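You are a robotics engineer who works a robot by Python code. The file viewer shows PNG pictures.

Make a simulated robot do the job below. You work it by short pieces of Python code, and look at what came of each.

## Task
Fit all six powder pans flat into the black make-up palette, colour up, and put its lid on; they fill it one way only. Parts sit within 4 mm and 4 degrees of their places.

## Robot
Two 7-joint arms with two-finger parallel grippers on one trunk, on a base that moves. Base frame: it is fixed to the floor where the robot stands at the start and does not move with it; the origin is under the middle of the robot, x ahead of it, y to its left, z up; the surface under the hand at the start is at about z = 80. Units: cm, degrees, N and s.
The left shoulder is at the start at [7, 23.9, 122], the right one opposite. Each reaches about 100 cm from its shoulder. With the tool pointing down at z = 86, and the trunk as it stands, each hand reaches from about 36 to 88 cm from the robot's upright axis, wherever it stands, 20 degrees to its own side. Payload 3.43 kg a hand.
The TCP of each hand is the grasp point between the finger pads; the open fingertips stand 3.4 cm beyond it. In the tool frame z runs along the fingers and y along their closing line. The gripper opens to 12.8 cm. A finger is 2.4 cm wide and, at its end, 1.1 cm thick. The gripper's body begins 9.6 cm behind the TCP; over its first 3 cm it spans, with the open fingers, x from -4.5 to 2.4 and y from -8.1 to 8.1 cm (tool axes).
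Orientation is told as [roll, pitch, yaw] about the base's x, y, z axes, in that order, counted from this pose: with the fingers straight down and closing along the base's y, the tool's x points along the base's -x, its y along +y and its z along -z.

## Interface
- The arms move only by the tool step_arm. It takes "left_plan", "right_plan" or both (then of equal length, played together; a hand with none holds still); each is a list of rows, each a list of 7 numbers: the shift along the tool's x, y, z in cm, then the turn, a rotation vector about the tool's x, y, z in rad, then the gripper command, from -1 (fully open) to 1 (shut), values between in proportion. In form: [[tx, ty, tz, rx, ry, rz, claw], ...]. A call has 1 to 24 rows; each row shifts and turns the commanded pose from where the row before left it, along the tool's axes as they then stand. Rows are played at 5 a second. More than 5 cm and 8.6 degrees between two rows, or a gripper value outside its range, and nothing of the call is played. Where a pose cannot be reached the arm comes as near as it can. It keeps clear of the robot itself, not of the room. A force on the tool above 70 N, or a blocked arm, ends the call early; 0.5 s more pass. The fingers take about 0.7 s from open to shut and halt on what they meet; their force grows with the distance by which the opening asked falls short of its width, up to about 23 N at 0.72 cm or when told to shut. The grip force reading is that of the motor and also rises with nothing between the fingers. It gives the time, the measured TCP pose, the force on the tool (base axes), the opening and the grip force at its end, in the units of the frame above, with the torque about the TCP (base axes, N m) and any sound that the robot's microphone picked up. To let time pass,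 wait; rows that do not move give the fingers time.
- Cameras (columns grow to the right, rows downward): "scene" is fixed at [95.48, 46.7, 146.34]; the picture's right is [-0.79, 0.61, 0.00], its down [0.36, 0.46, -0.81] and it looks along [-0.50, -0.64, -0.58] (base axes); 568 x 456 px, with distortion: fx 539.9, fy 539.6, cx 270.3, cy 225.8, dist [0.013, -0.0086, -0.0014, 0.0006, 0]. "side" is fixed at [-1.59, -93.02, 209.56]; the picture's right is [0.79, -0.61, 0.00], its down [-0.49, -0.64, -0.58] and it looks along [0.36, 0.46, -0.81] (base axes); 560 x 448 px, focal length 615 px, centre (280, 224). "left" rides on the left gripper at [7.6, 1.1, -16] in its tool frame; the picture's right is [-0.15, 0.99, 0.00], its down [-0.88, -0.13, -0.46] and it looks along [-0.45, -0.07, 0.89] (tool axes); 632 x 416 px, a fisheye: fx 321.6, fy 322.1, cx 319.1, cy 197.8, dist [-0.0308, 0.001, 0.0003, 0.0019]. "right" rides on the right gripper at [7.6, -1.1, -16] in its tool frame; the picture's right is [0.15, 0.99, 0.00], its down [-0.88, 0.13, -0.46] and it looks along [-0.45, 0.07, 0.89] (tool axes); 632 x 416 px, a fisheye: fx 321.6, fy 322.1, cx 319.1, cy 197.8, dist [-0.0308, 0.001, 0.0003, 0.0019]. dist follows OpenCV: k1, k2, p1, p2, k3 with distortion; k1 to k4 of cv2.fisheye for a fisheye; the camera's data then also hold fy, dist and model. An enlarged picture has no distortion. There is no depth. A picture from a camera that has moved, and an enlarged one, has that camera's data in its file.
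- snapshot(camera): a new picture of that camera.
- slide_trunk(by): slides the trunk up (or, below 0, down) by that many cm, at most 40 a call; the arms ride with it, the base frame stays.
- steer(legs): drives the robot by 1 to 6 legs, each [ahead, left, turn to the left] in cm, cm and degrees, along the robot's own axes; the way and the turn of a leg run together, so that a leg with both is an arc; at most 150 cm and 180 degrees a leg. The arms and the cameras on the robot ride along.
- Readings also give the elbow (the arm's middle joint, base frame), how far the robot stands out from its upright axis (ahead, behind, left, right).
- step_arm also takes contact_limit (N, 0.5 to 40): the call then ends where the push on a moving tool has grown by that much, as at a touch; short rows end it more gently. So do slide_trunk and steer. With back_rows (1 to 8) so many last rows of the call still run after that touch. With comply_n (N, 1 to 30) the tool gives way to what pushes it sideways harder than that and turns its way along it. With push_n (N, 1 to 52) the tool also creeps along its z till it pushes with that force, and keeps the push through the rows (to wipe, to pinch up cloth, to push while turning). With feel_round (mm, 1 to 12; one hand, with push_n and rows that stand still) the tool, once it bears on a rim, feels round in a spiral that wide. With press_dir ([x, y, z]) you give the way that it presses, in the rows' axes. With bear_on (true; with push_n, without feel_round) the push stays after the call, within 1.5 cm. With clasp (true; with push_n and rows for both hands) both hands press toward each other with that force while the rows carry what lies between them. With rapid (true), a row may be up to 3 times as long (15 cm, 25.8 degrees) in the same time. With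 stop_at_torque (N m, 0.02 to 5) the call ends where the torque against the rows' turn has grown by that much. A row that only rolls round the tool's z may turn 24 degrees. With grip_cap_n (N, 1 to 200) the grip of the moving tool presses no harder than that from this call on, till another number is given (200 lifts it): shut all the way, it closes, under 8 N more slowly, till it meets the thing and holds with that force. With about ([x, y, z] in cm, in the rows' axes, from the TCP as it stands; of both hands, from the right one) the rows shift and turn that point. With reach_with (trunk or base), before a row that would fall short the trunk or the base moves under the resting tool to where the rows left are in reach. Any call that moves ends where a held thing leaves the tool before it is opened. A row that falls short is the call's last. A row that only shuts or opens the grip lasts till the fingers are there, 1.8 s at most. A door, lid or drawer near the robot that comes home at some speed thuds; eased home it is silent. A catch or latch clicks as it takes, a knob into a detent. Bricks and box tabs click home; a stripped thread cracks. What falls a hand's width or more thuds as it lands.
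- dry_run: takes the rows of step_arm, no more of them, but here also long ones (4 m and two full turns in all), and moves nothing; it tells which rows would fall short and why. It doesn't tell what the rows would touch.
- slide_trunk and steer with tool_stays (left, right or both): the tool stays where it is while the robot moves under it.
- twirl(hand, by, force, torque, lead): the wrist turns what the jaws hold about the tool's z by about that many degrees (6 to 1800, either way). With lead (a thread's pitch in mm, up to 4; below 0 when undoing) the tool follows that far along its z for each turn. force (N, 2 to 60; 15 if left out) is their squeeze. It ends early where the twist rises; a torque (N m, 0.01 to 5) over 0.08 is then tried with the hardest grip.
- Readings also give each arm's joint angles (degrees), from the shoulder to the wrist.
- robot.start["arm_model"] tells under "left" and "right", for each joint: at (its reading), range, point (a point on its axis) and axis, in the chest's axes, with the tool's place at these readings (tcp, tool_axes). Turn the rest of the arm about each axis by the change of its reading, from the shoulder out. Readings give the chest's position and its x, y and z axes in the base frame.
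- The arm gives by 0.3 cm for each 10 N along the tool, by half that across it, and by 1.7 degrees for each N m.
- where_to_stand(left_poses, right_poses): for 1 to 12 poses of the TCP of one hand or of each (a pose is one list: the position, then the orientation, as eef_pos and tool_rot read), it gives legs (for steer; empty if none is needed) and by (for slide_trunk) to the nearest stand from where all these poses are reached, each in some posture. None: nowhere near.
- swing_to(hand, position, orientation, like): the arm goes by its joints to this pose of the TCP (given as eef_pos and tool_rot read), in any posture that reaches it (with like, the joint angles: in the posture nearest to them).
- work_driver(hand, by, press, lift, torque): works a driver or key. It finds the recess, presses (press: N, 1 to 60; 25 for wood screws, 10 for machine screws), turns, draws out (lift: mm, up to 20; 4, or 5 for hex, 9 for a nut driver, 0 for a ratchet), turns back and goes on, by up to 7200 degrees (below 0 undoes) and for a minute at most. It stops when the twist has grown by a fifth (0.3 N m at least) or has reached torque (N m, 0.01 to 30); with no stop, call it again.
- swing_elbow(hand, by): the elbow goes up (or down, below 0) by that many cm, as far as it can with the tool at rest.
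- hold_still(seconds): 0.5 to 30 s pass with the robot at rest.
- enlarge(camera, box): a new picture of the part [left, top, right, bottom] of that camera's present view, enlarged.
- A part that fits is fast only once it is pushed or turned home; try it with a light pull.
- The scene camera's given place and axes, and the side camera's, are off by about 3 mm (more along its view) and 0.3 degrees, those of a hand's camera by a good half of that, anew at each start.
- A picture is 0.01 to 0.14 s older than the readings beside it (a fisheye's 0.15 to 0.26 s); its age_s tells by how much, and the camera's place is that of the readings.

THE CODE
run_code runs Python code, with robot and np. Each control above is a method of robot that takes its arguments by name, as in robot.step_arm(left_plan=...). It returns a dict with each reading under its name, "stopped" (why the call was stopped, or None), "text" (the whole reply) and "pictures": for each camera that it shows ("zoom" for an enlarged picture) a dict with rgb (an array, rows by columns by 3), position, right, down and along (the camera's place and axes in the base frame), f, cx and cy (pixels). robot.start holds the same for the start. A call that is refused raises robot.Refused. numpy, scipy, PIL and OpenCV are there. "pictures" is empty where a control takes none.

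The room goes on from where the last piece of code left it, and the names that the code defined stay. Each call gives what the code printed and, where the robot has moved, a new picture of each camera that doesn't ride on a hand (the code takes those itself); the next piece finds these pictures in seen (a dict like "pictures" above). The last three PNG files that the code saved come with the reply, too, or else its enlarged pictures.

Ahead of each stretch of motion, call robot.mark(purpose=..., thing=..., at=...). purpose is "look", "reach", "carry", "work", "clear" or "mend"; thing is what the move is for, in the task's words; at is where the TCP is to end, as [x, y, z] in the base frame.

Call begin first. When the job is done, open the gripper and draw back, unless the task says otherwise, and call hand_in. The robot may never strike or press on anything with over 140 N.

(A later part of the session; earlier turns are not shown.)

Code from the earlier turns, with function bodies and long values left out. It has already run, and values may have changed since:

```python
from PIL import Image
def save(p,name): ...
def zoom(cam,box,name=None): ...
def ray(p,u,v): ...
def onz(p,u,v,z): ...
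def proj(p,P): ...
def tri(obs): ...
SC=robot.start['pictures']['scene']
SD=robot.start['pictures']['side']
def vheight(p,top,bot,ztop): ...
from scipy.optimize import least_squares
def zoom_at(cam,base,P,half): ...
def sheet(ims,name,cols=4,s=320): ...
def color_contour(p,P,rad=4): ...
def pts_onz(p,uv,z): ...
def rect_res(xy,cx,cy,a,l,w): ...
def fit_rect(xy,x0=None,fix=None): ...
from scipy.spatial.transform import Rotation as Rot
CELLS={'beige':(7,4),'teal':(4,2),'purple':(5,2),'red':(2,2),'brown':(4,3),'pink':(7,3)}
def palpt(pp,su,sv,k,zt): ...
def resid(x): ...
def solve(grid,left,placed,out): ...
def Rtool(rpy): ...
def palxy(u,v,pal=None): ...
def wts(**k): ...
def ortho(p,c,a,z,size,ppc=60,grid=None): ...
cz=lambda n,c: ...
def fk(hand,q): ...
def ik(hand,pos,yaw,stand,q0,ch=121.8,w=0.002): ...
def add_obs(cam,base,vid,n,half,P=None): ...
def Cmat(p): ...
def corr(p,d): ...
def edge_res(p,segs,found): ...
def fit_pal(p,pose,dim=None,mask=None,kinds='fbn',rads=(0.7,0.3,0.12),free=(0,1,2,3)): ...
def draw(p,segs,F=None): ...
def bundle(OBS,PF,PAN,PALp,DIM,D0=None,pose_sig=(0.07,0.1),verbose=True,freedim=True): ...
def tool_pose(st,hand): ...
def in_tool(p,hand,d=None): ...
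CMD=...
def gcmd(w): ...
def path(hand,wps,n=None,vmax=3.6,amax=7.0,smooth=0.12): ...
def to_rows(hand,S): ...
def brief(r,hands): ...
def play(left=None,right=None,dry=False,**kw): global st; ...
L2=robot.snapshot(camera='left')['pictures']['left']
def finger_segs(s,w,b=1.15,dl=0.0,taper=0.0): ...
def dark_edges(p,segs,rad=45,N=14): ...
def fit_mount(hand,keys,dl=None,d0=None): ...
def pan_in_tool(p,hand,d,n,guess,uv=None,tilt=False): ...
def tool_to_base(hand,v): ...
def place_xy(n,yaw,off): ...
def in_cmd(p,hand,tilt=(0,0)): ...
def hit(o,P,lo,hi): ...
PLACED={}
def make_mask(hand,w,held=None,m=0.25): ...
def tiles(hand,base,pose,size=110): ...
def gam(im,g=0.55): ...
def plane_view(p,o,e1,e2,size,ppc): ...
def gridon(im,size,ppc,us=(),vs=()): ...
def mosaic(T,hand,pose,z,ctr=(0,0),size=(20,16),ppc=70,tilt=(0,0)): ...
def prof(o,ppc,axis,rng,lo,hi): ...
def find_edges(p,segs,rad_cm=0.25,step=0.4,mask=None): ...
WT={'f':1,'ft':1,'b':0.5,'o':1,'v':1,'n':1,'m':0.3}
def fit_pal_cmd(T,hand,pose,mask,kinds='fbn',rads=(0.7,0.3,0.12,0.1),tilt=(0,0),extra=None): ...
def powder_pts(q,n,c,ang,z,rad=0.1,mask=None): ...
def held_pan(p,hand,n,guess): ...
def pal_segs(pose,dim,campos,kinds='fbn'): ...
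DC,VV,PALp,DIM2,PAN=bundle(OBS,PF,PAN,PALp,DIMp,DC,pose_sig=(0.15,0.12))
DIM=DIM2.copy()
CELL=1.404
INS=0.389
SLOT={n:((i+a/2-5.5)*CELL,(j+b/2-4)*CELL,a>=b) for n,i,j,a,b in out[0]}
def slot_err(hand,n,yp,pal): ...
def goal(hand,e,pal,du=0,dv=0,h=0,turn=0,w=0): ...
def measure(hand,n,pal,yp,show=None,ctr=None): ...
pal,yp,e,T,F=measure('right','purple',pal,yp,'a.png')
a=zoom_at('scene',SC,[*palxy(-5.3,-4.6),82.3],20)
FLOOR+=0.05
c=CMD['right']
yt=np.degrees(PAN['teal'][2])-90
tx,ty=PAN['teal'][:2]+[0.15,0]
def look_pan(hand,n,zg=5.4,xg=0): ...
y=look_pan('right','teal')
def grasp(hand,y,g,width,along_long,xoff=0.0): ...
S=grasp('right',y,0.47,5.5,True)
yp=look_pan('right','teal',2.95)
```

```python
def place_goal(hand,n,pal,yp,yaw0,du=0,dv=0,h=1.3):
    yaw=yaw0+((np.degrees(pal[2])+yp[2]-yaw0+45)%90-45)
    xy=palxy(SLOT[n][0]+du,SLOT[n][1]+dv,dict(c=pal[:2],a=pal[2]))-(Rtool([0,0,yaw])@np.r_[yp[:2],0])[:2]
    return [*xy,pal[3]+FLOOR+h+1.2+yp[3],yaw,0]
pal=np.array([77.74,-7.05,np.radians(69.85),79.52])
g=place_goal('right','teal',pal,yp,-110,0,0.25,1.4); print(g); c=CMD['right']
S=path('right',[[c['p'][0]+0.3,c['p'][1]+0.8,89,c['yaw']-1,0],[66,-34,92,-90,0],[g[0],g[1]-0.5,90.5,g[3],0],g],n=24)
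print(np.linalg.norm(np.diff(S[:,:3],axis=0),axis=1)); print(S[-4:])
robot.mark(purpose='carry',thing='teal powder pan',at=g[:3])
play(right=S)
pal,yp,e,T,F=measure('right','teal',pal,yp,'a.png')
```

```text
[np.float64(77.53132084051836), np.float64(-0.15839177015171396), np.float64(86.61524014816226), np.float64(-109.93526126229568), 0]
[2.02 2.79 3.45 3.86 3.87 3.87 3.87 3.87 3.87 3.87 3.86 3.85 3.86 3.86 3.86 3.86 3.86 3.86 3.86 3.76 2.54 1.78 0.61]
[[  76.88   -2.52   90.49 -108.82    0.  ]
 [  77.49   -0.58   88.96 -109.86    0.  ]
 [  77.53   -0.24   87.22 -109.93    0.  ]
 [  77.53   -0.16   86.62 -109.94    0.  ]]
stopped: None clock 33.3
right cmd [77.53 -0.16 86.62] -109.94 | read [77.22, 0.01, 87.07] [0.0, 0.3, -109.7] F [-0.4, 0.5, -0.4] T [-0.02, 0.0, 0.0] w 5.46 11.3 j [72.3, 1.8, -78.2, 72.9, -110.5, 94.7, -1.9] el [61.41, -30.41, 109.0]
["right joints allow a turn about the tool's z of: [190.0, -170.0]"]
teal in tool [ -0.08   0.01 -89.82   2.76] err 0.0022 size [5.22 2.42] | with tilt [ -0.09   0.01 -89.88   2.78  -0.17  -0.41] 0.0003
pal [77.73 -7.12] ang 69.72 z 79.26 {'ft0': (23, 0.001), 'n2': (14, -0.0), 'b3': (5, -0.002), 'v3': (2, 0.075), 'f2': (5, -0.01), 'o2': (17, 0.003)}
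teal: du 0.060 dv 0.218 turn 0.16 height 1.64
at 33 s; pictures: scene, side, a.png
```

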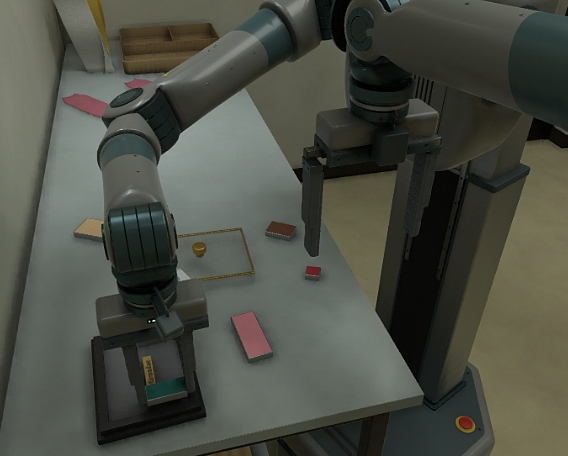

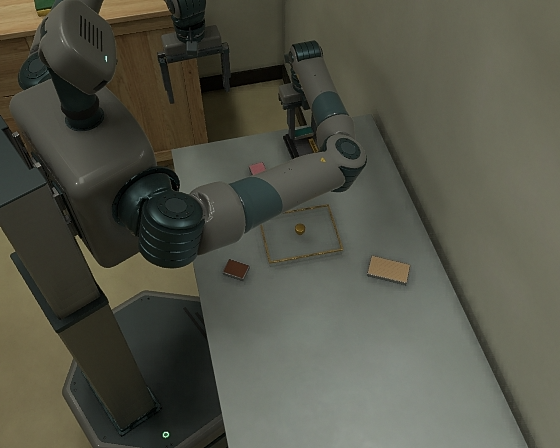

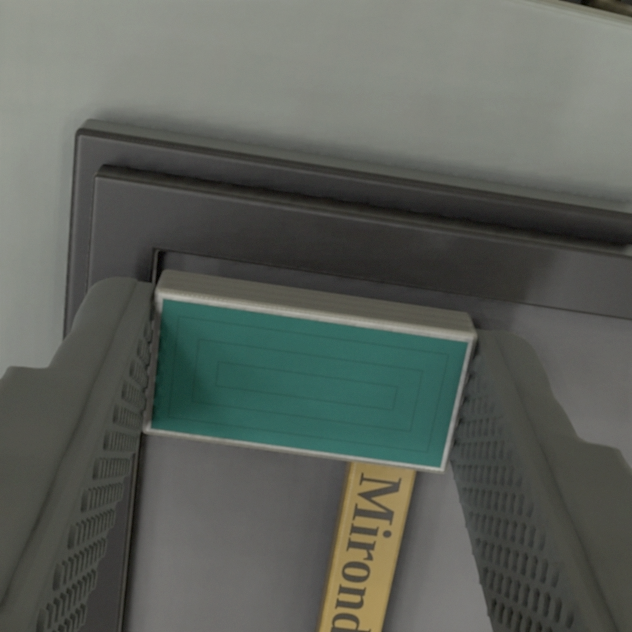

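```python
g=goal('right',e,pal,0.0,0.2,1.0); c=CMD['right']
robot.mark(purpose='carry',thing='teal powder pan',at=g[:3])
play(right=np.array([(np.array(g)+[*c['p'],c['yaw'],0])/2,g]))
pal,yp,e,T,F=measure('right','teal',pal,yp,'a.png')
a=zoom_at('scene',SC,[*palxy(6.3,-2.8),82.6],30); b_=zoom_at('left',in_cmd(L2,'left'),[*palxy(6.3,-2.8),82.3],30)
sheet([gam(a['rgb'],0.7),gam(b_['rgb'],0.7)],'b.png',2,640)
```

```text
stopped: None clock 34.0
right cmd [77.49 -0.21 85.97] -110.1 | read [77.21, -0.05, 86.45] [-0.1, 0.0, -110.2] F [-0.6, -0.2, 0.1] T [-0.01, 0.01, 0.01] w 5.46 11.3 j [71.8, 1.7, -78.5, 72.6, -110.8, 94.3, -1.6] el [61.6, -30.38, 108.98]
["right joints allow a turn about the tool's z of: [190.0, -170.0]"]
teal in tool [ -0.08   0.01 -89.81   2.76] err 0.0021 size [5.22 2.42] | with tilt [ -0.09   0.01 -89.89   2.79  -0.21  -0.41] 0.0005
pal [77.79 -7.  ] ang 70.0 z 79.07 {'ft0': (22, 0.0), 'n2': (14, 0.001), 'b3': (5, 0.003), 'v3': (2, 0.077), 'f2': (7, -0.01), 'o2': (17, 0.001)}
teal: du -0.118 dv 0.220 turn -0.29 height 1.19
at 34 s; pictures: scene, side, a.png, b.png
```

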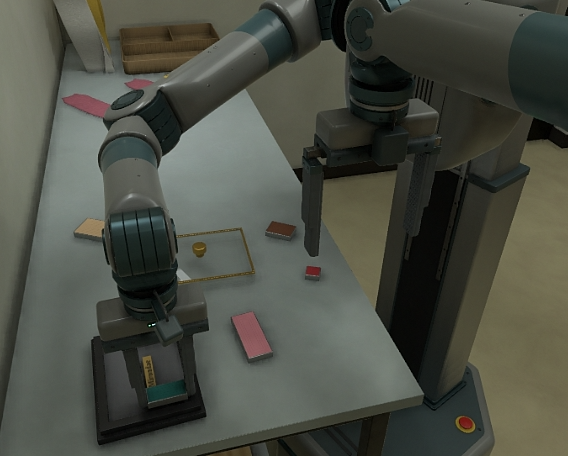

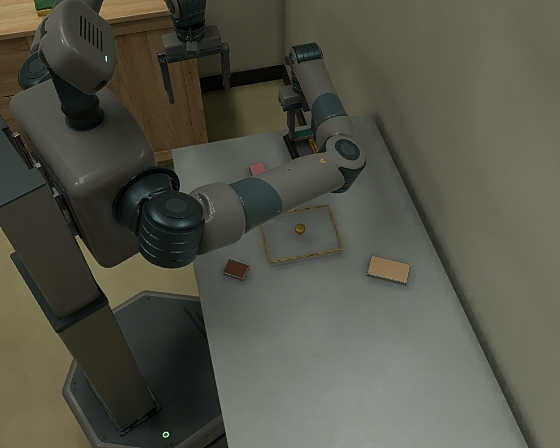

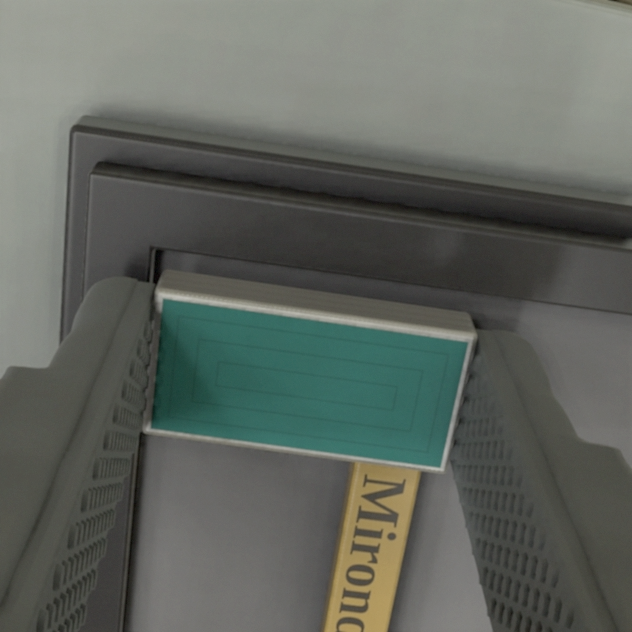

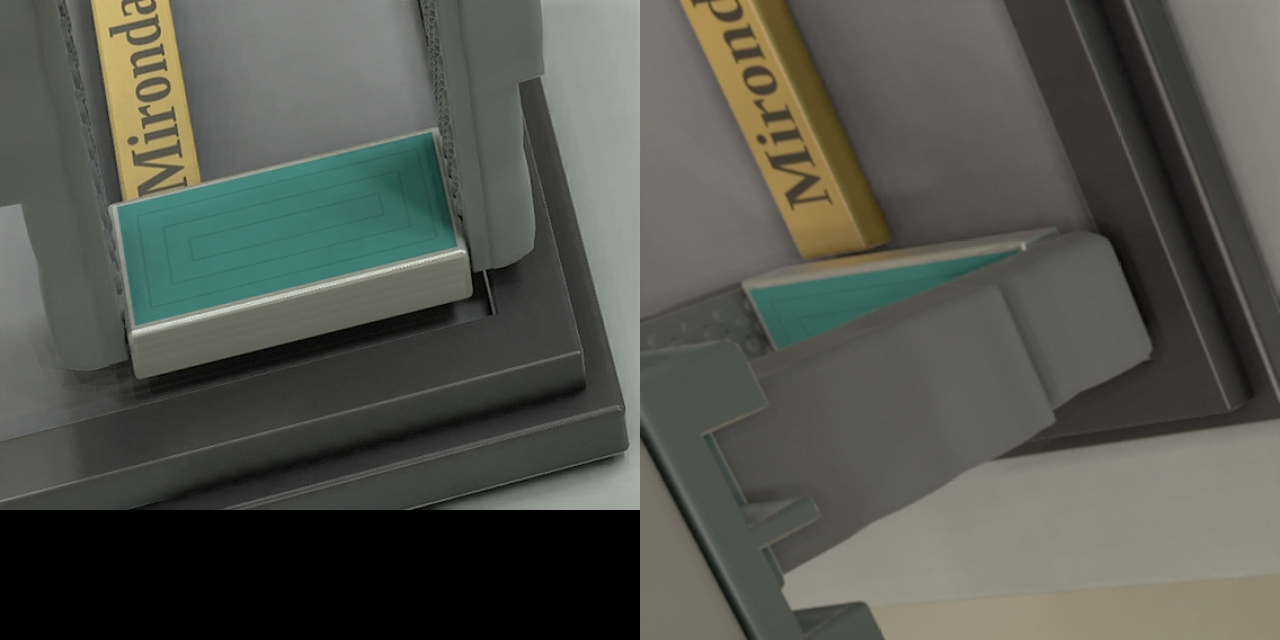

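```python
STATIC={'scene':(SC,DC['scene']),'side':(SD,DC['side']),'left':(L2,DC['left']+VV['left2'])}
def pan_pose(n,s,pal):
    """s: du,dv,turn,h -> centre, angle of long side, z of top"""
    c=palxy(SLOT[n][0]+s[0],SLOT[n][1]+s[1],dict(c=pal[:2],a=pal[2])); a=pal[2]+np.radians(s[2])+(0 if SLOT[n][2] else np.pi/2)
    return c,a,pal[3]+FLOOR+s[3]+1.2
def pan_res(q,uv,n,s,pal):
    c,a,z=pan_pose(n,s,pal); return rect_res(pts_onz(q,uv,z)[:,:2],*c,a,*(np.array(CELLS[n])*CELL-INS))
def static_fit(n,s0,use=('scene','side','left'),verbose=True):
    s=np.array(s0,float); Q={}
    for cam in use:
        base,d=STATIC[cam]; c,a,z=pan_pose(n,s,PALp); half=int(max(CELLS[n])*1.4*{'scene':3.6,'side':2.4,'left':4.0}[cam]+8)
        Q[cam]=corr(zoom_at(cam,corr(base,d),[*c,z],half),d)
    for rad in(0.3,0.15):
        UV={cam:powder_pts(q,n,*pan_pose(n,s,PALp),rad) for cam,q in Q.items()}
        def f(v): return np.concatenate([pan_res(Q[c],UV[c],n,v,PALp) for c in Q if len(UV[c])]+[(v-s0)*0.01])
        r=least_squares(f,s,loss='cauchy',f_scale=0.02); s=r.x
    if verbose: print('static',n,'du,dv,turn,h',s.round(3).tolist(),{c:(len(UV[c]),round(float(np.median(np.abs(pan_res(Q[c],UV[c],n,s,PALp)))),3)) for c in Q if len(UV[c])})
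    return s,Q,UV
def pal_moved(cam):
    base,d=STATIC[cam]; q=corr(zoom_at(cam,corr(base,d),[*PALp[:2],81.5],{'scene':72,'side':42,'left':78}[cam]),d)
    pose,F,r=fit_pal(q,PALp,rads=(0.3,0.15),free=(0,1,2)); dd=pose[:2]-PALp[:2]; a=PALp[2]
    print(cam,'palette shift u,v,turn',np.array([dd@[np.cos(a),np.sin(a)],dd@[np.sin(a),-np.cos(a)],np.degrees(pose[2]-a)]).round(3).tolist(),len(r),np.median(np.abs(r)).round(3)); return pose
for cam in('scene','left'): pal_moved(cam)
sp,_,_=static_fit('purple',[0,0,0,0],('scene','left'))
s,Q,UV=static_fit('teal',e,('scene','left'))
sheet([draw(Q[c],{},{0:UV[c]}) for c in Q],'a.png',2,500)
```

```text
scene palette shift u,v,turn [0.131, 0.013, 0.038] 155 0.011
left palette shift u,v,turn [-0.033, -0.008, -0.024] 215 0.02
static purple du,dv,turn,h [-0.025, 0.076, 0.095, -0.156] {'left': (56, 0.001)}
static teal du,dv,turn,h [-0.051, 0.261, -0.392, 1.001] {'scene': (46, 0.006), 'left': (14, 0.004)}
at 34 s; pictures: a.png
```

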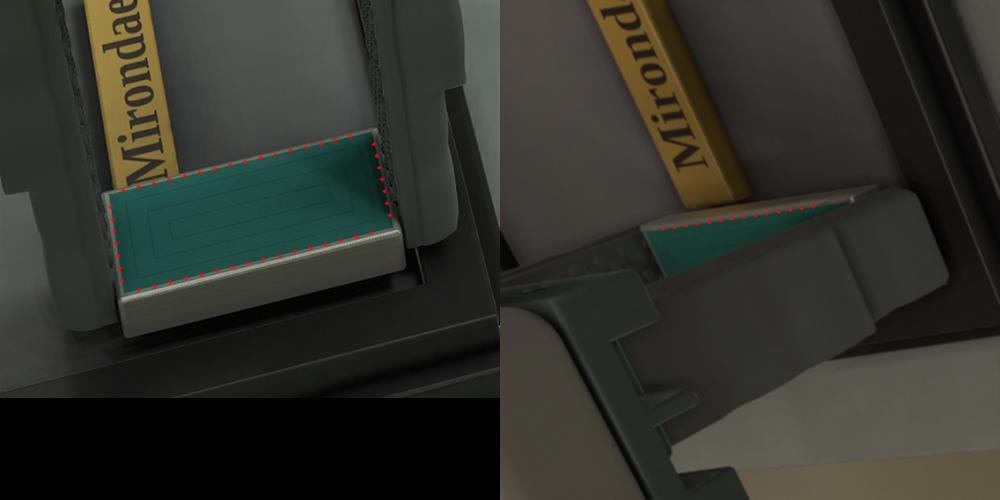

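```python
e=np.array([-0.055,0.24,-0.33,1.02])
rows=[goal('right',e,pal,-0.025,0.2,0.7),goal('right',e,pal,-0.025,0.18,0.38),goal('right',e,pal,-0.025,0.07,0.2),goal('right',e,pal,-0.025,-0.05,0.1)]
robot.mark(purpose='carry',thing='teal powder pan',at=rows[-1][:3])
play(right=np.array(rows),contact_limit=3.5)
pal,yp,e,T,F=measure('right','teal',pal,yp,'a.png')
s,Q,UV=static_fit('teal',e,('scene','left'))
sheet([gam(Q[c]['rgb'],0.7) for c in Q],'b.png',2,600)
```

```text
stopped: stopped in row 4 (right hand): the force on the tool changed by as much as was asked; the commanded pose now lies on the row's line, as far along as the tool got clock 35.6
right cmd [77.23 -0.08 85.05] -109.77 | read [76.99, 0.13, 85.78] [-0.2, 0.1, -109.7] F [0.1, -0.6, 0.5] T [0.01, 0.08, 0.01] w 5.46 10.6 j [71.4, 1.5, -78.9, 72.3, -111.0, 93.8, -2.1] el [61.51, -30.35, 108.49]
["right joints allow a turn about the tool's z of: [190.0, -170.0]", "stopped in row 4 (right hand): the force on the tool changed by as much as was asked; the commanded pose now lies on the row's line, as far along as the tool got"]
teal in tool [ -0.08   0.01 -89.81   2.76] err 0.0021 size [5.22 2.42] | with tilt [ -0.09   0.01 -89.89   2.78  -0.2   -0.42] 0.0005
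pal [77.68 -7.01] ang 69.61 z 79.13 {'n2': (20, 0.002), 'b3': (4, 0.016), 'v3': (1, 0.085), 'ft0': (12, 0.0), 'f2': (9, -0.007), 'o2': (18, 0.002)}
teal: du -0.054 dv -0.018 turn 0.44 height 0.21
static teal du,dv,turn,h [0.012, 0.001, 0.29, 0.249] {'scene': (46, 0.006), 'left': (18, 0.004)}
at 36 s; pictures: scene, side, a.png, b.png
```

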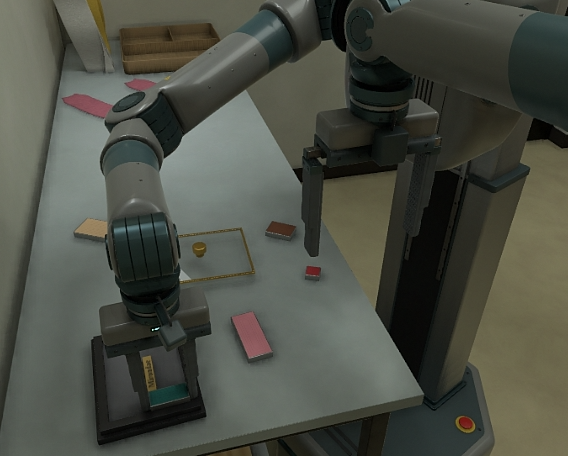

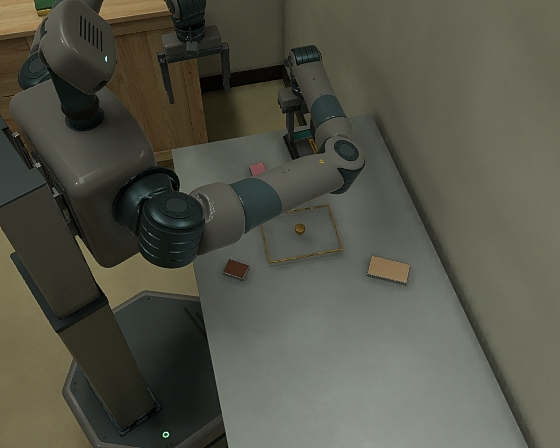

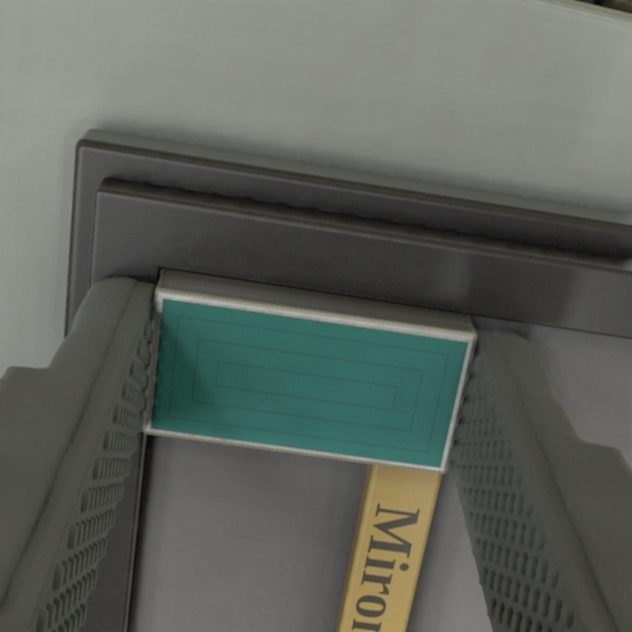

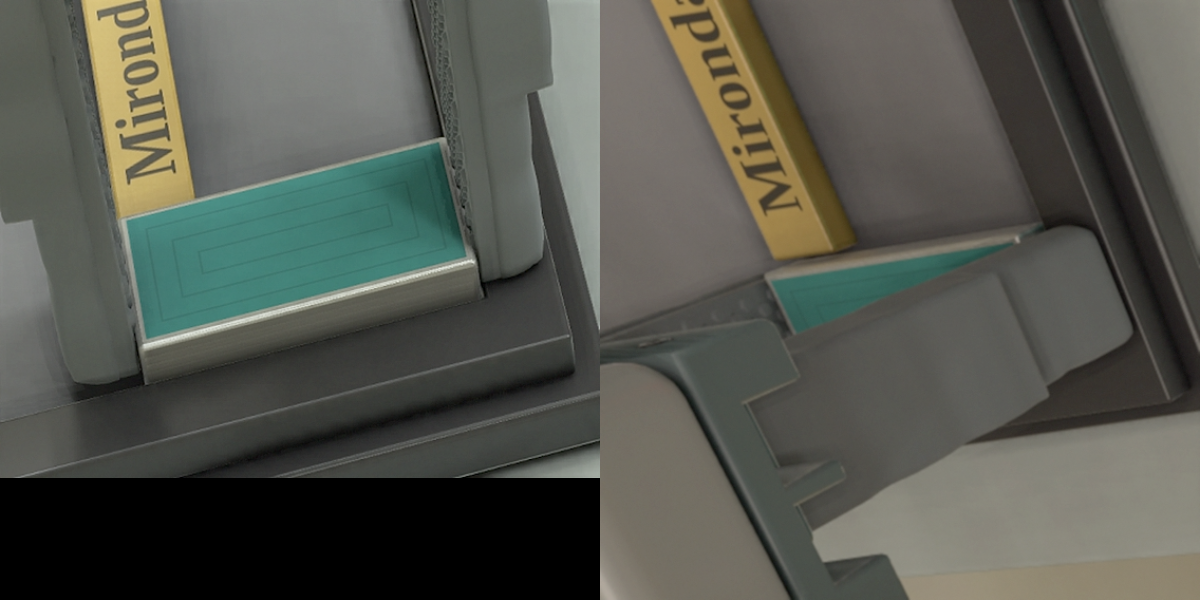

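```python
c=CMD['right']; c['p']=np.array(rows[2][:3]); pal[3]+=0.1
robot.mark(purpose='clear',thing='teal powder pan',at=c['p'].tolist())
play(right=np.array([[*c['p'],c['yaw'],6.2]]*2))
s,Q,UV=static_fit('teal',[0,0,0,0],('scene','left'))
sheet([gam(Q[c]['rgb'],0.7) for c in Q],'b.png',2,600)
y=look_pan('right','teal',2.95); print(held_pan.__name__)
```

```text
stopped: None clock 36.1
right cmd [77.34 -0.12 85.15] -109.77 | read [77.02, 0.0, 85.75] [-0.2, 0.0, -109.7] F [0.4, 0.7, 1.1] T [0.03, -0.03, -0.01] w 6.15 0.1 j [71.4, 1.6, -78.9, 72.4, -110.9, 93.8, -2.1] el [61.51, -30.35, 108.49]
["right joints allow a turn about the tool's z of: [190.0, -170.0]"]
static teal du,dv,turn,h [-0.0, -0.021, 0.307, -0.003] {'scene': (46, 0.002), 'left': (18, 0.001)}
teal in tool [ -0.03  -0.01 -89.86   3.01] err 0.0005 size [5.23 2.42] | with tilt [ -0.04  -0.01 -89.92   3.01  -0.18   0.01] 0.0004
held_pan
at 36 s; pictures: scene, side, b.png, a.png
```

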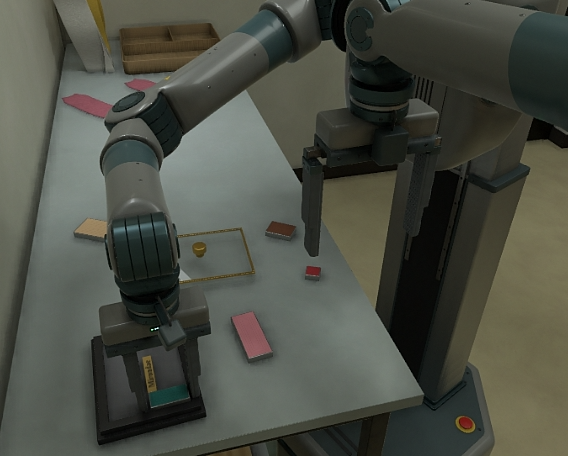

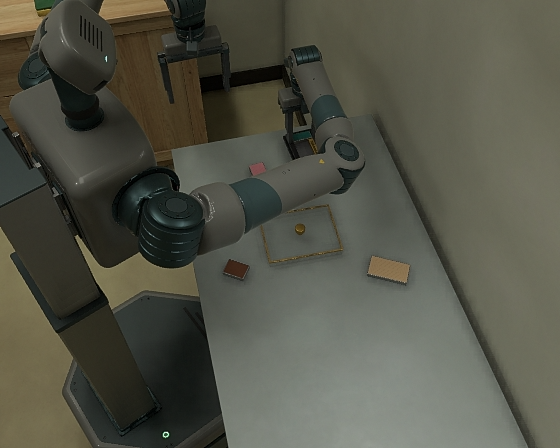

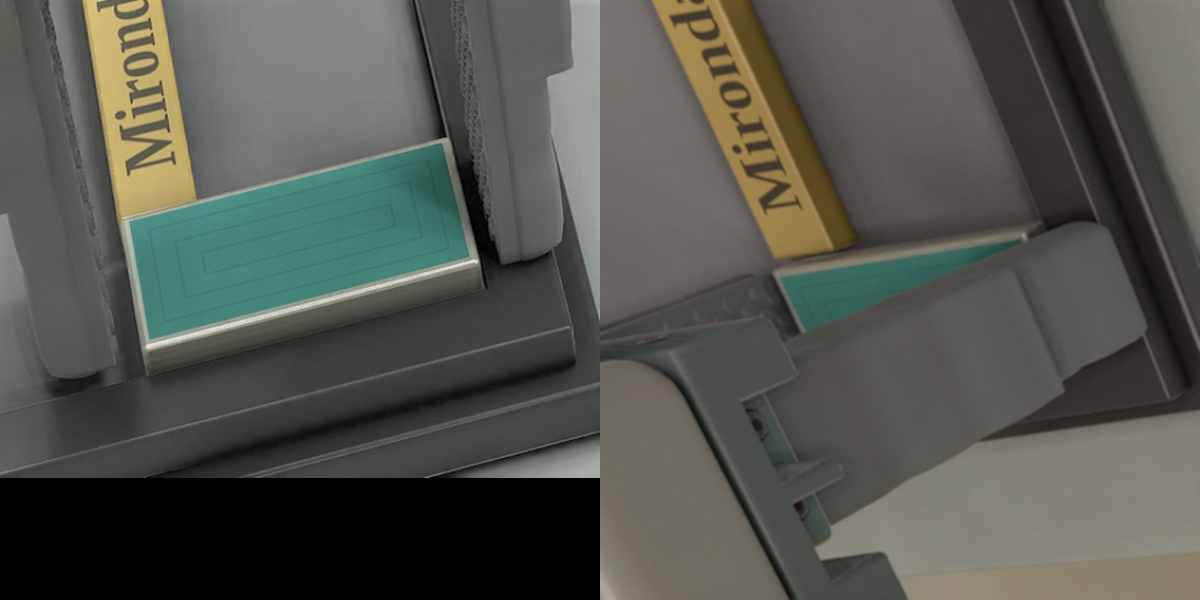

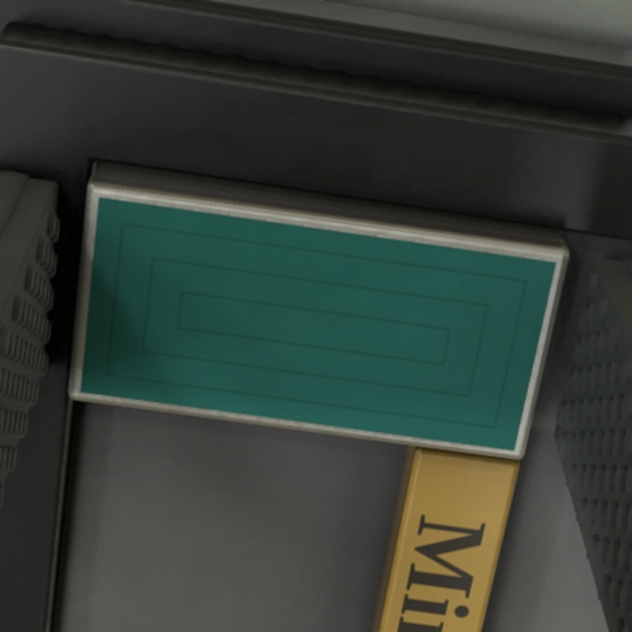

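```python
PLACED['teal']=s.copy()
c=CMD['right']; yb=np.degrees(PAN['beige'][2]); tx,ty=PAN['beige'][:2]+[0.2,-0.1]
S=path('right',[[*c['p'][:2],88.5,c['yaw'],6.6],[c['p'][0]-1.5,c['p'][1]-7,91.5,c['yaw']+9,7.2],[tx+1,ty+4,91,yb-5,7.8],[tx,ty,86.0,yb,7.8]],n=19)
robot.mark(purpose='reach',thing='beige powder pan',at=[tx,ty,86.0])
play(right=S)
y=look_pan('right','beige')
for cam in('scene','left'): pal_moved(cam)
for n in PLACED: static_fit(n,[0,0,0,0])
```

```text
stopped: None clock 41.1
right cmd [ 67.54 -46.57  86.  ] -53.63 | read [67.2, -46.34, 86.44] [-0.1, 0.1, -53.7] F [-0.2, -0.6, -0.1] T [-0.01, 0.01, 0.0] w 7.77 0.0 j [66.0, 62.2, -76.3, 109.9, -102.9, 86.4, -79.5] el [41.55, -68.25, 113.09]
["right joints allow a turn about the tool's z of: [250.0, -90.0]"]
beige in tool [-0.02  0.08 -0.11  5.48] err 0.0026 size [9.43 5.22] | with tilt [-0.03  0.08 -0.1   5.5   0.02 -0.24] 0.0005
scene palette shift u,v,turn [-0.017, 0.011, 0.036] 238 0.007
left palette shift u,v,turn [-0.039, 0.193, -0.076] 241 0.017
static purple du,dv,turn,h [0.039, -0.025, 0.061, 0.03] {'scene': (56, 0.004), 'side': (56, 0.006), 'left': (51, 0.052)}
static teal du,dv,turn,h [0.023, -0.015, 0.284, 0.026] {'scene': (46, 0.004), 'side': (46, 0.003), 'left': (39, 0.002)}
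at 41 s; pictures: scene, side, a.png
```

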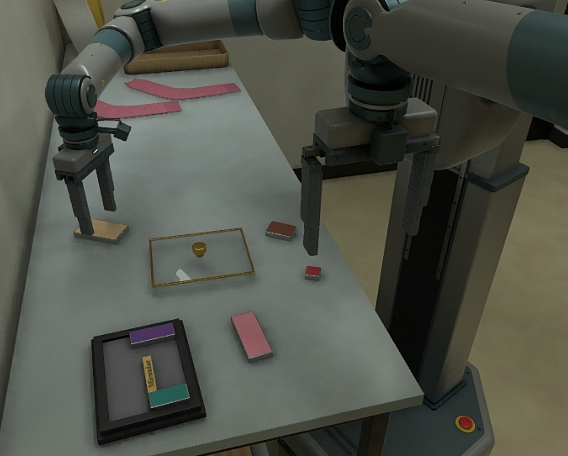

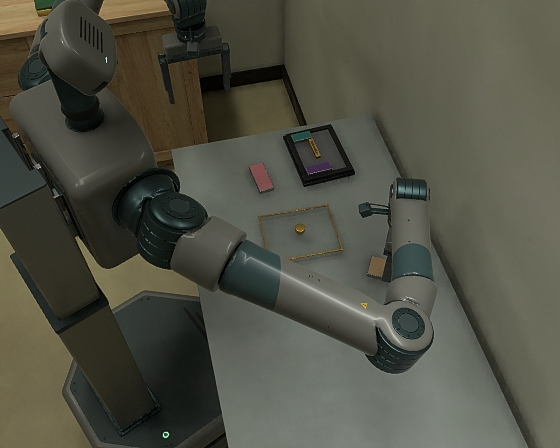

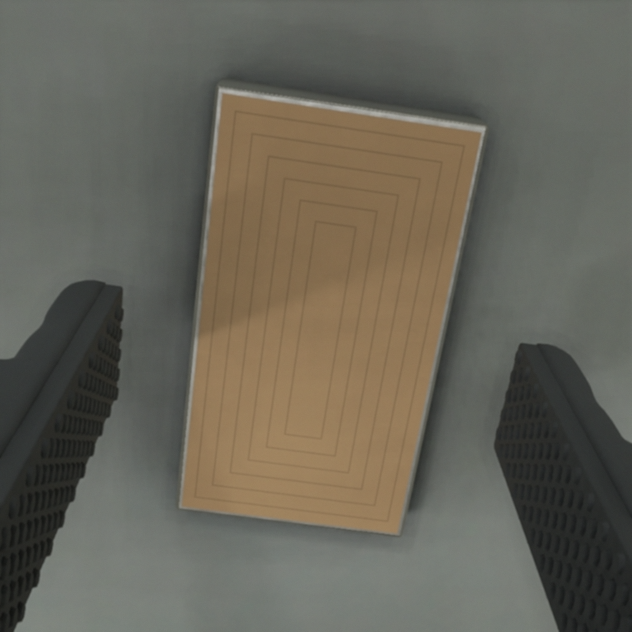

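```python
S=grasp('right',y,0.43,5.5,False)
robot.mark(purpose='reach',thing='beige powder pan',at=S[-1,:3].tolist())
play(right=S,grip_cap_n=14)
yp=look_pan('right','beige',2.95)
```

```text
stopped: None clock 43.1
right cmd [ 67.62 -46.55  83.49] -53.52 | read [67.44, -46.27, 83.98] [-0.1, 0.4, -53.6] F [0.2, -0.2, 0.5] T [-0.02, -0.03, 0.0] w 5.46 13.8 j [63.8, 61.2, -77.1, 108.1, -104.7, 84.2, -80.1] el [41.74, -68.41, 111.95]
["right joints allow a turn about the tool's z of: [260.0, -90.0]"]
beige in tool [-0.08 -0.    0.07  2.9 ] err 0.0043 size [9.44 5.21] | with tilt [-0.09  0.    0.09  2.94 -0.03 -0.37] 0.0015
at 43 s; pictures: scene, side, a.png
```

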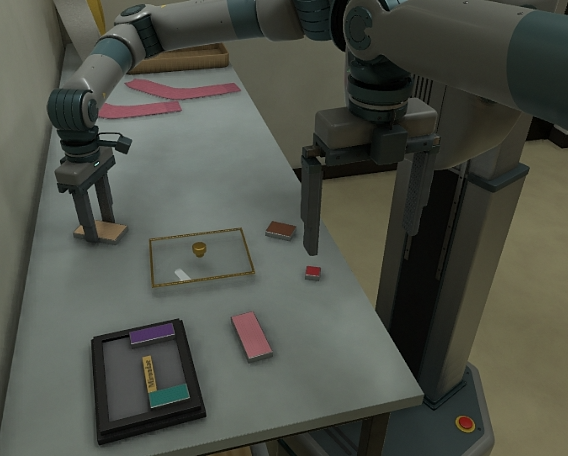

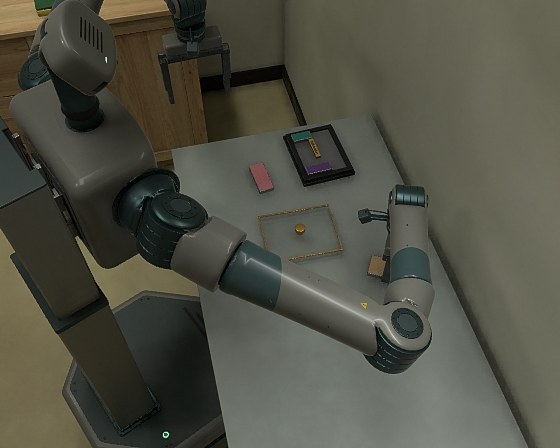

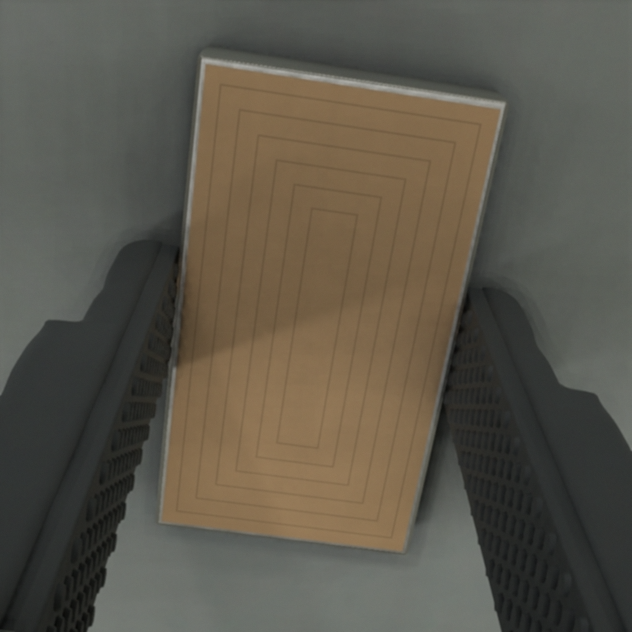

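```python
PLACED['purple']=np.array([0.025,-0.025,0.1,0.02]); PLACED['teal']=np.array([0.015,-0.018,0.29,0.02])
def fit_all(T,hand,pose,mask,mask0,rads=(0.4,0.2,0.1),tsig=0.4):
    y=np.r_[pose,0,0]
    for rad in rads:
        Q=[in_cmd(p,hand,y[4:6]) for p in T]; cp=Q[0]['position']; mask.pose=y[:4]; mask0.pose=y[:4]
        sg=pal_segs(y[:4],DIM,cp); F=[find_edges(q,sg,rad,mask=mask) for q in Q]
        G=[{n:powder_pts(q,n,*pan_pose(n,PLACED[n],y),min(rad,0.3),mask=mask0) for n in PLACED} for q in Q]
        def f(v,split=False):
            Q=[in_cmd(p,hand,v[4:6]) for p in T]; sg=pal_segs(v[:4],DIM,Q[0]['position']); r={'t':[np.degrees(v[4:6])/tsig*0.05]}
            for q,Fi,Gi in zip(Q,F,G):
                for k in Fi: r.setdefault(k[0]+str(k[1]),[]).append((1 if split else WT[k[0]])*edge_res(q,sg,{k:Fi[k]}))
                for n in Gi:
                    if len(Gi[n]): r.setdefault(n,[]).append((1 if split else 1.5)*pan_res(q,Gi[n],n,PLACED[n],v))
            r={k:np.concatenate(a) for k,a in r.items()}
            return r if split else np.concatenate(list(r.values()))
        y=least_squares(f,y,loss='soft_l1',f_scale=0.03,x_scale=[1,1,.1,1,.05,.05]).x
    print('pal',y[:2],'ang',round(np.degrees(y[2]),2),'z',round(y[3],2),'tilt',np.degrees(y[4:6]),{k:(len(v),round(float(np.median(v if k not in PLACED else np.abs(v))),3)) for k,v in f(y,True).items() if k!='t'})
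    return y,F
def measure(hand,n,pal,yp,show=None):
    global PLACED
    base=robot.snapshot(camera=hand)['pictures'][hand]
    lx,ly=(np.array(CELLS[n])*CELL-0.1)[::(1 if abs(np.cos(np.radians(yp[2])))>0.7 else -1)]
    half=int(np.clip(max(lx,ly)*8.8+8,36,100))
    p=zoom_at(hand,in_tool(base,hand),[yp[0],yp[1],yp[3]],half); yp=held_pan(p,hand,n,[yp[0],yp[1],yp[3]])
    held=((yp[0],yp[1],yp[3]),(lx,ly)); mk=make_mask(hand,ly,held); mk0=make_mask0(hand,ly,held); T=tiles(hand,base,pal)
    y,F=fit_all(T,hand,pal[:4],mk,mk0); pal=y[:4]
    Rt=Rot.from_rotvec([y[4],y[5],0]).as_matrix(); v=Rt@np.array([yp[0],yp[1],yp[3]+1.2])
    e=slot_err(hand,n,[v[0],v[1],yp[2],v[2]-1.2],pal)
    if show: Image.fromarray(gam(zoom_at(hand,in_tool(base,hand),[yp[0]+1,yp[1],yp[3]],half+25)['rgb'],0.7)).save(show)
    return pal,yp,e,T,F
def make_mask0(hand,w,held,m=0.25):
    Rm=Rtool([0,0,CMD[hand]['yaw']]); p0=CMD[hand]['p'].copy(); B=[([-5,-8.3,-14],[2.6,8.3,-9.0])]
    for s in(-1,1):
        for z0,z1,th in[(0,3.4+m,1.2),(-10,0.6,1.9)]:
            ys=sorted([s*(w/2-m),s*(w/2+th+m)]); B.append(([-1.3-m,ys[0],z0],[1.3+m,ys[1],z1]))
    (x,y,z),(lx,ly)=held; B.append(([x-lx/2-0.12,y-ly/2-0.12,z],[x+lx/2+0.12,y+ly/2+0.12,z+1.2]))
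    def mask(P,p):
        o=Rm.T@(p['position']-p0); Q=Rm.T@(P-p0); return not any(hit(o,Q,lo,hi) for lo,hi in B)
    return mask
pal=np.array([77.75,-7.05,np.radians(69.85),79.35])
g=place_goal('right','beige',pal,yp,-110,-0.3,0.0,1.55); print(g); c=CMD['right']
S=path('right',[[c['p'][0]+0.2,c['p'][1]+0.6,88.5,c['yaw']-1,0],[74.5,-26,91.5,-82,0],[g[0],g[1]-0.4,90.2,g[3],0],g],n=20)
robot.mark(purpose='carry',thing='beige powder pan',at=g[:3])
play(right=S)
pal,yp,e,T,F=measure('right','beige',pal,yp,'a.png')
s,Q,UV=static_fit('beige',e,('scene','side'))
sheet([gam(Q[c]['rgb'],0.7) for c in Q],'b.png',2,600)
```

```text
[np.float64(81.2772107201342), np.float64(-5.588606458728297), np.float64(86.75350905947163), np.float64(-110.07838257634222), 0]
stopped: None clock 48.2
right cmd [81.28 -5.59 86.75] -110.08 | read [80.95, -5.54, 87.15] [0.0, 0.1, -110.1] F [0.0, -0.3, -0.6] T [0.0, 0.01, 0.04] w 5.46 13.9 j [73.2, 6.4, -77.7, 70.7, -109.5, 93.6, -8.1] el [61.77, -33.9, 109.74]
["right joints allow a turn about the tool's z of: [200.0, -160.0]"]
beige in tool [-0.08  0.    0.08  2.91] err 0.0048 size [9.44 5.21] | with tilt [-0.09  0.    0.1   2.94  0.04 -0.4 ] 0.0012
pal [77.74 -7.09] ang 70.09 z 79.44 tilt [ 0.47 -0.02] {'f3': (21, 0.005), 'n3': (8, -0.012), 'teal': (83, 0.001), 'b2': (23, -0.007), 'v2': (16, -0.04)}
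beige: du -0.274 dv -0.024 turn -0.25 height 1.46
static beige du,dv,turn,h [-0.369, 0.003, -0.091, 1.455] {'scene': (92, 0.006), 'side': (48, 0.011)}
at 48 s; pictures: scene, side, a.png, b.png
```

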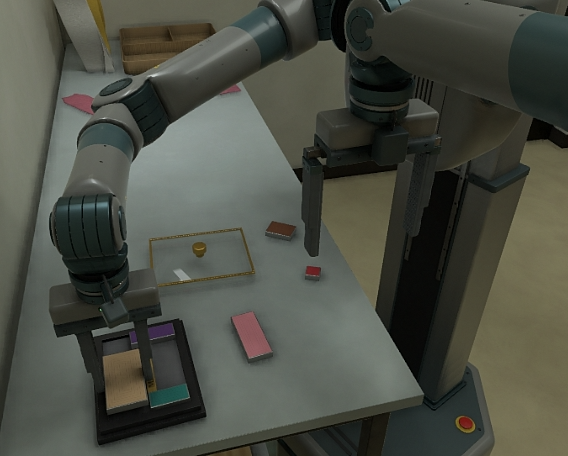

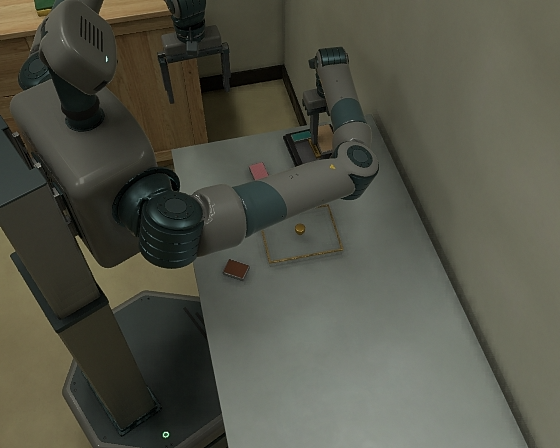

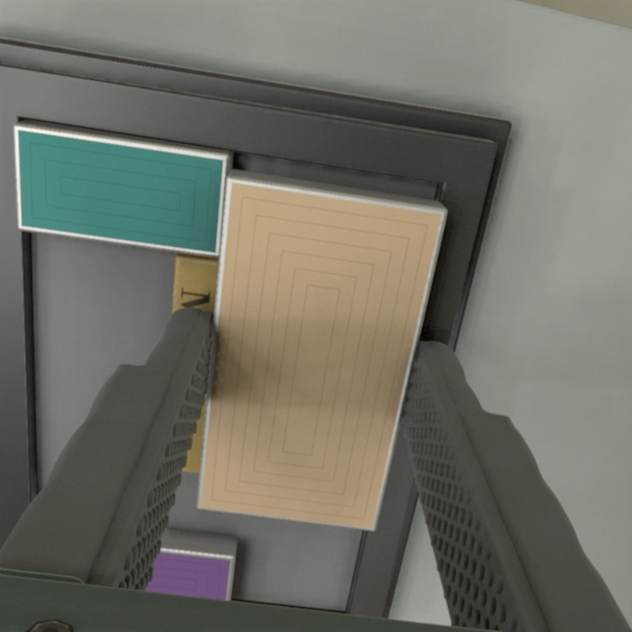

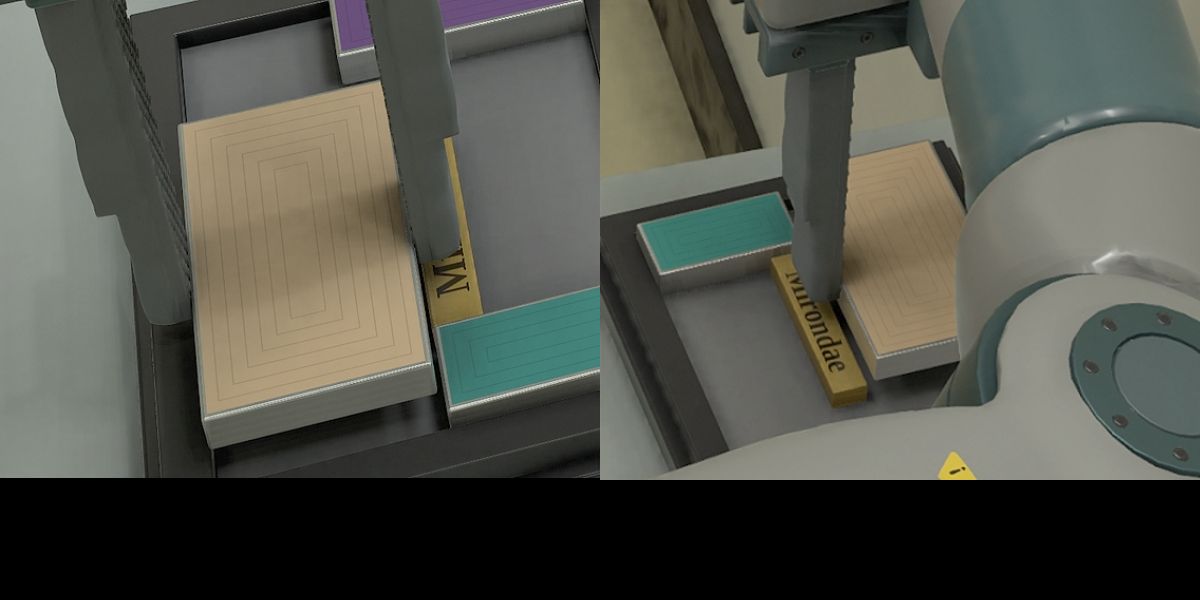

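```python
e=np.array([-0.33,-0.012,0.0,1.46])
rows=[goal('right',e,pal,-0.33,-0.02,1.1),goal('right',e,pal,-0.33,-0.02,0.8),goal('right',e,pal,-0.31,-0.02,0.5),goal('right',e,pal,-0.15,-0.02,0.34),goal('right',e,pal,0.03,-0.02,0.27)]
robot.mark(purpose='carry',thing='beige powder pan',at=rows[-1][:3])
play(right=np.array(rows),contact_limit=3.5)
pal,yp,e,T,F=measure('right','beige',pal,yp,'a.png')
s,Q,UV=static_fit('beige',e,('scene','side'))
sheet([gam(Q[c]['rgb'],0.7) for c in Q],'b.png',2,600)
```

```text
stopped: stopped in row 5 (right hand): the force on the tool changed by as much as was asked; the commanded pose now lies on the row's line, as far along as the tool got clock 50.0
right cmd [81.39 -5.25 85.56] -110.08 | read [81.06, -5.03, 86.13] [0.0, -0.1, -110.1] F [-0.6, 0.2, -0.2] T [0.07, 0.03, 0.02] w 5.46 14.2 j [72.6, 5.7, -78.2, 69.2, -109.8, 92.8, -8.8] el [61.67, -33.16, 109.51]
["right joints allow a turn about the tool's z of: [200.0, -160.0]", "stopped in row 5 (right hand): the force on the tool changed by as much as was asked; the commanded pose now lies on the row's line, as far along as the tool got"]
beige in tool [-0.08  0.    0.07  2.91] err 0.0051 size [9.44 5.21] | with tilt [-0.09  0.    0.1   2.95  0.02 -0.41] 0.0013
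pal [77.78 -6.98] ang 70.0 z 79.28 tilt [ 0.4  -0.16] {'f3': (20, 0.006), 'n3': (4, -0.025), 'teal': (98, 0.001), 'b2': (20, -0.001), 'v2': (15, -0.027)}
beige: du -0.038 dv -0.033 turn -0.15 height 0.42
static beige du,dv,turn,h [-0.007, -0.04, 0.051, 0.44] {'scene': (92, 0.008), 'side': (47, 0.008)}
at 50 s; pictures: scene, side, a.png, b.png
```

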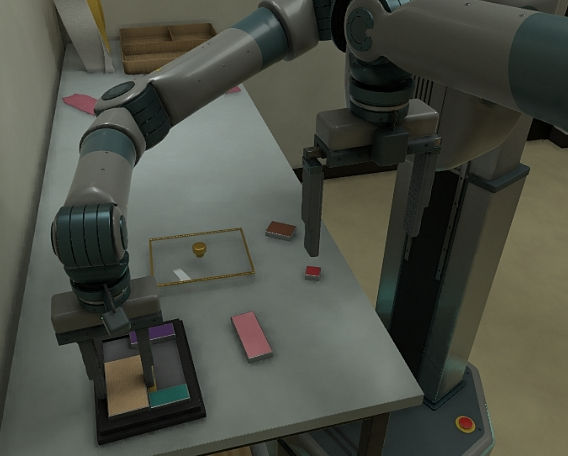

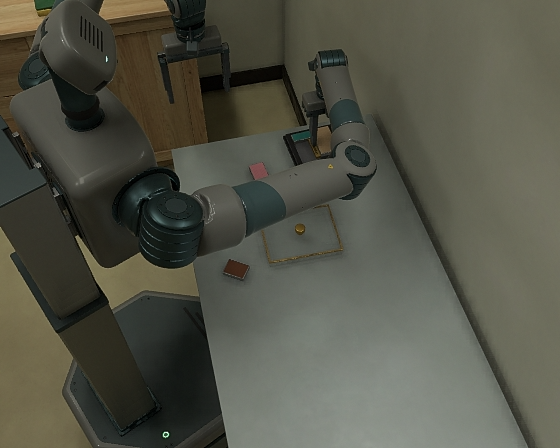

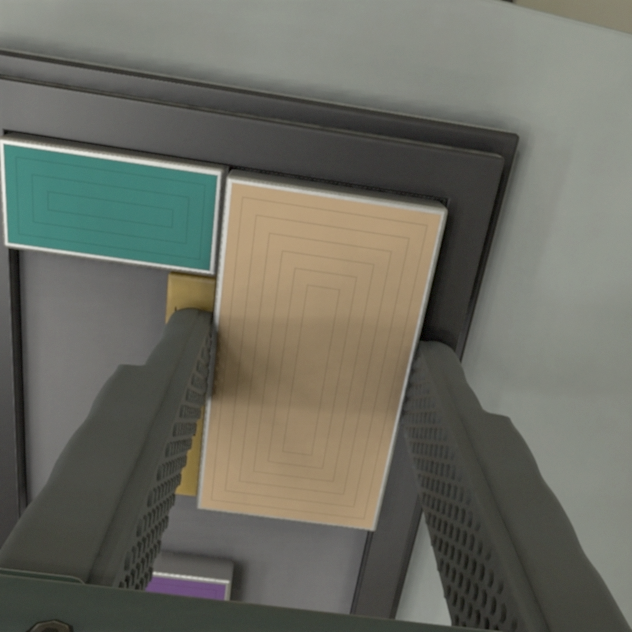

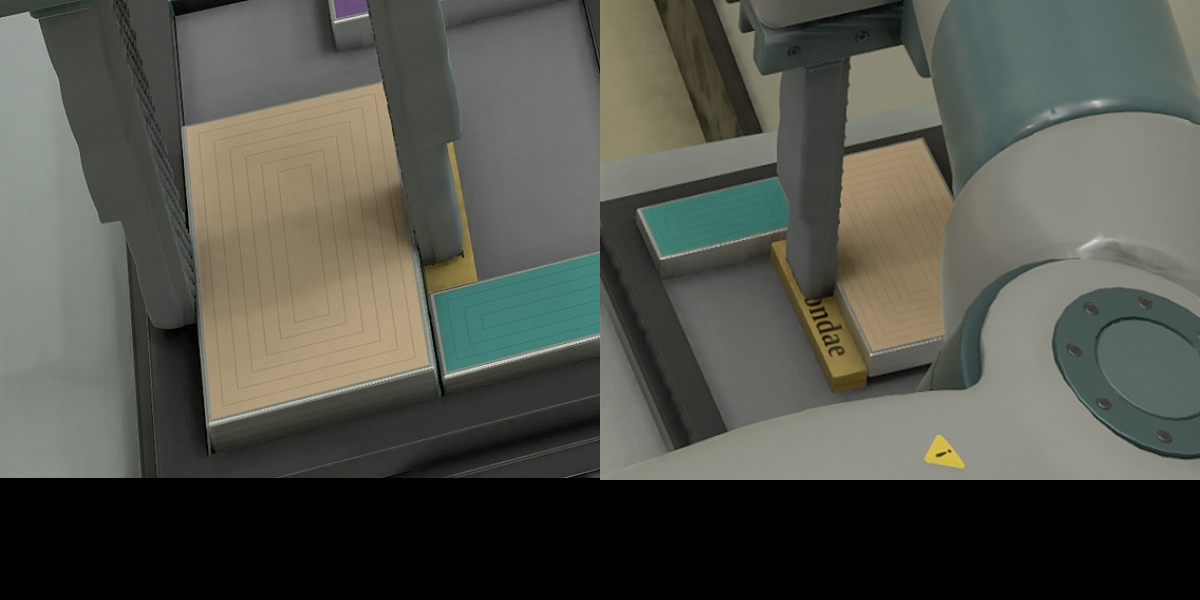

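```python
c=CMD['right']; c['p']=np.array([rows[4][0]-0.02,rows[4][1]-0.05,rows[3][2]]); pal[3]+=0.07
robot.mark(purpose='clear',thing='beige powder pan',at=c['p'].tolist())
play(right=np.array([[*c['p'],c['yaw'],6.1]]*2))
s,Q,UV=static_fit('beige',[0,0,0,0],('scene','side'))
sheet([gam(Q[c]['rgb'],0.7) for c in Q],'b.png',2,600)
pal,yq,e,T,F=measure('right','beige',pal,yp,'a.png')
```

```text
stopped: None clock 50.9
right cmd [81.37 -5.3  85.63] -110.08 | read [80.98, -5.12, 86.13] [0.0, -0.1, -110.1] F [-0.3, 0.9, 1.4] T [0.01, 0.06, -0.01] w 6.1 0.2 j [72.6, 5.7, -78.2, 69.2, -109.8, 92.8, -8.7] el [61.67, -33.16, 109.51]
["right joints allow a turn about the tool's z of: [200.0, -160.0]"]
static beige du,dv,turn,h [-0.056, -0.012, 0.096, 0.039] {'scene': (92, 0.004), 'side': (52, 0.007)}
beige in tool [-0.04  0.11 -0.07  3.34] err 0.0012 size [9.43 5.22] | with tilt [-0.04  0.11 -0.07  3.34  0.03 -0.02] 0.001
pal [77.87 -6.97] ang 70.07 z 79.35 tilt [ 0.37 -0.15] {'f3': (20, 0.008), 'n3': (4, -0.025), 'teal': (100, 0.001), 'n1': (4, -0.003), 'b2': (19, 0.002), 'v2': (16, -0.025)}
beige: du -0.090 dv -0.008 turn -0.08 height -0.01
at 51 s; pictures: scene, side, b.png, a.png
```

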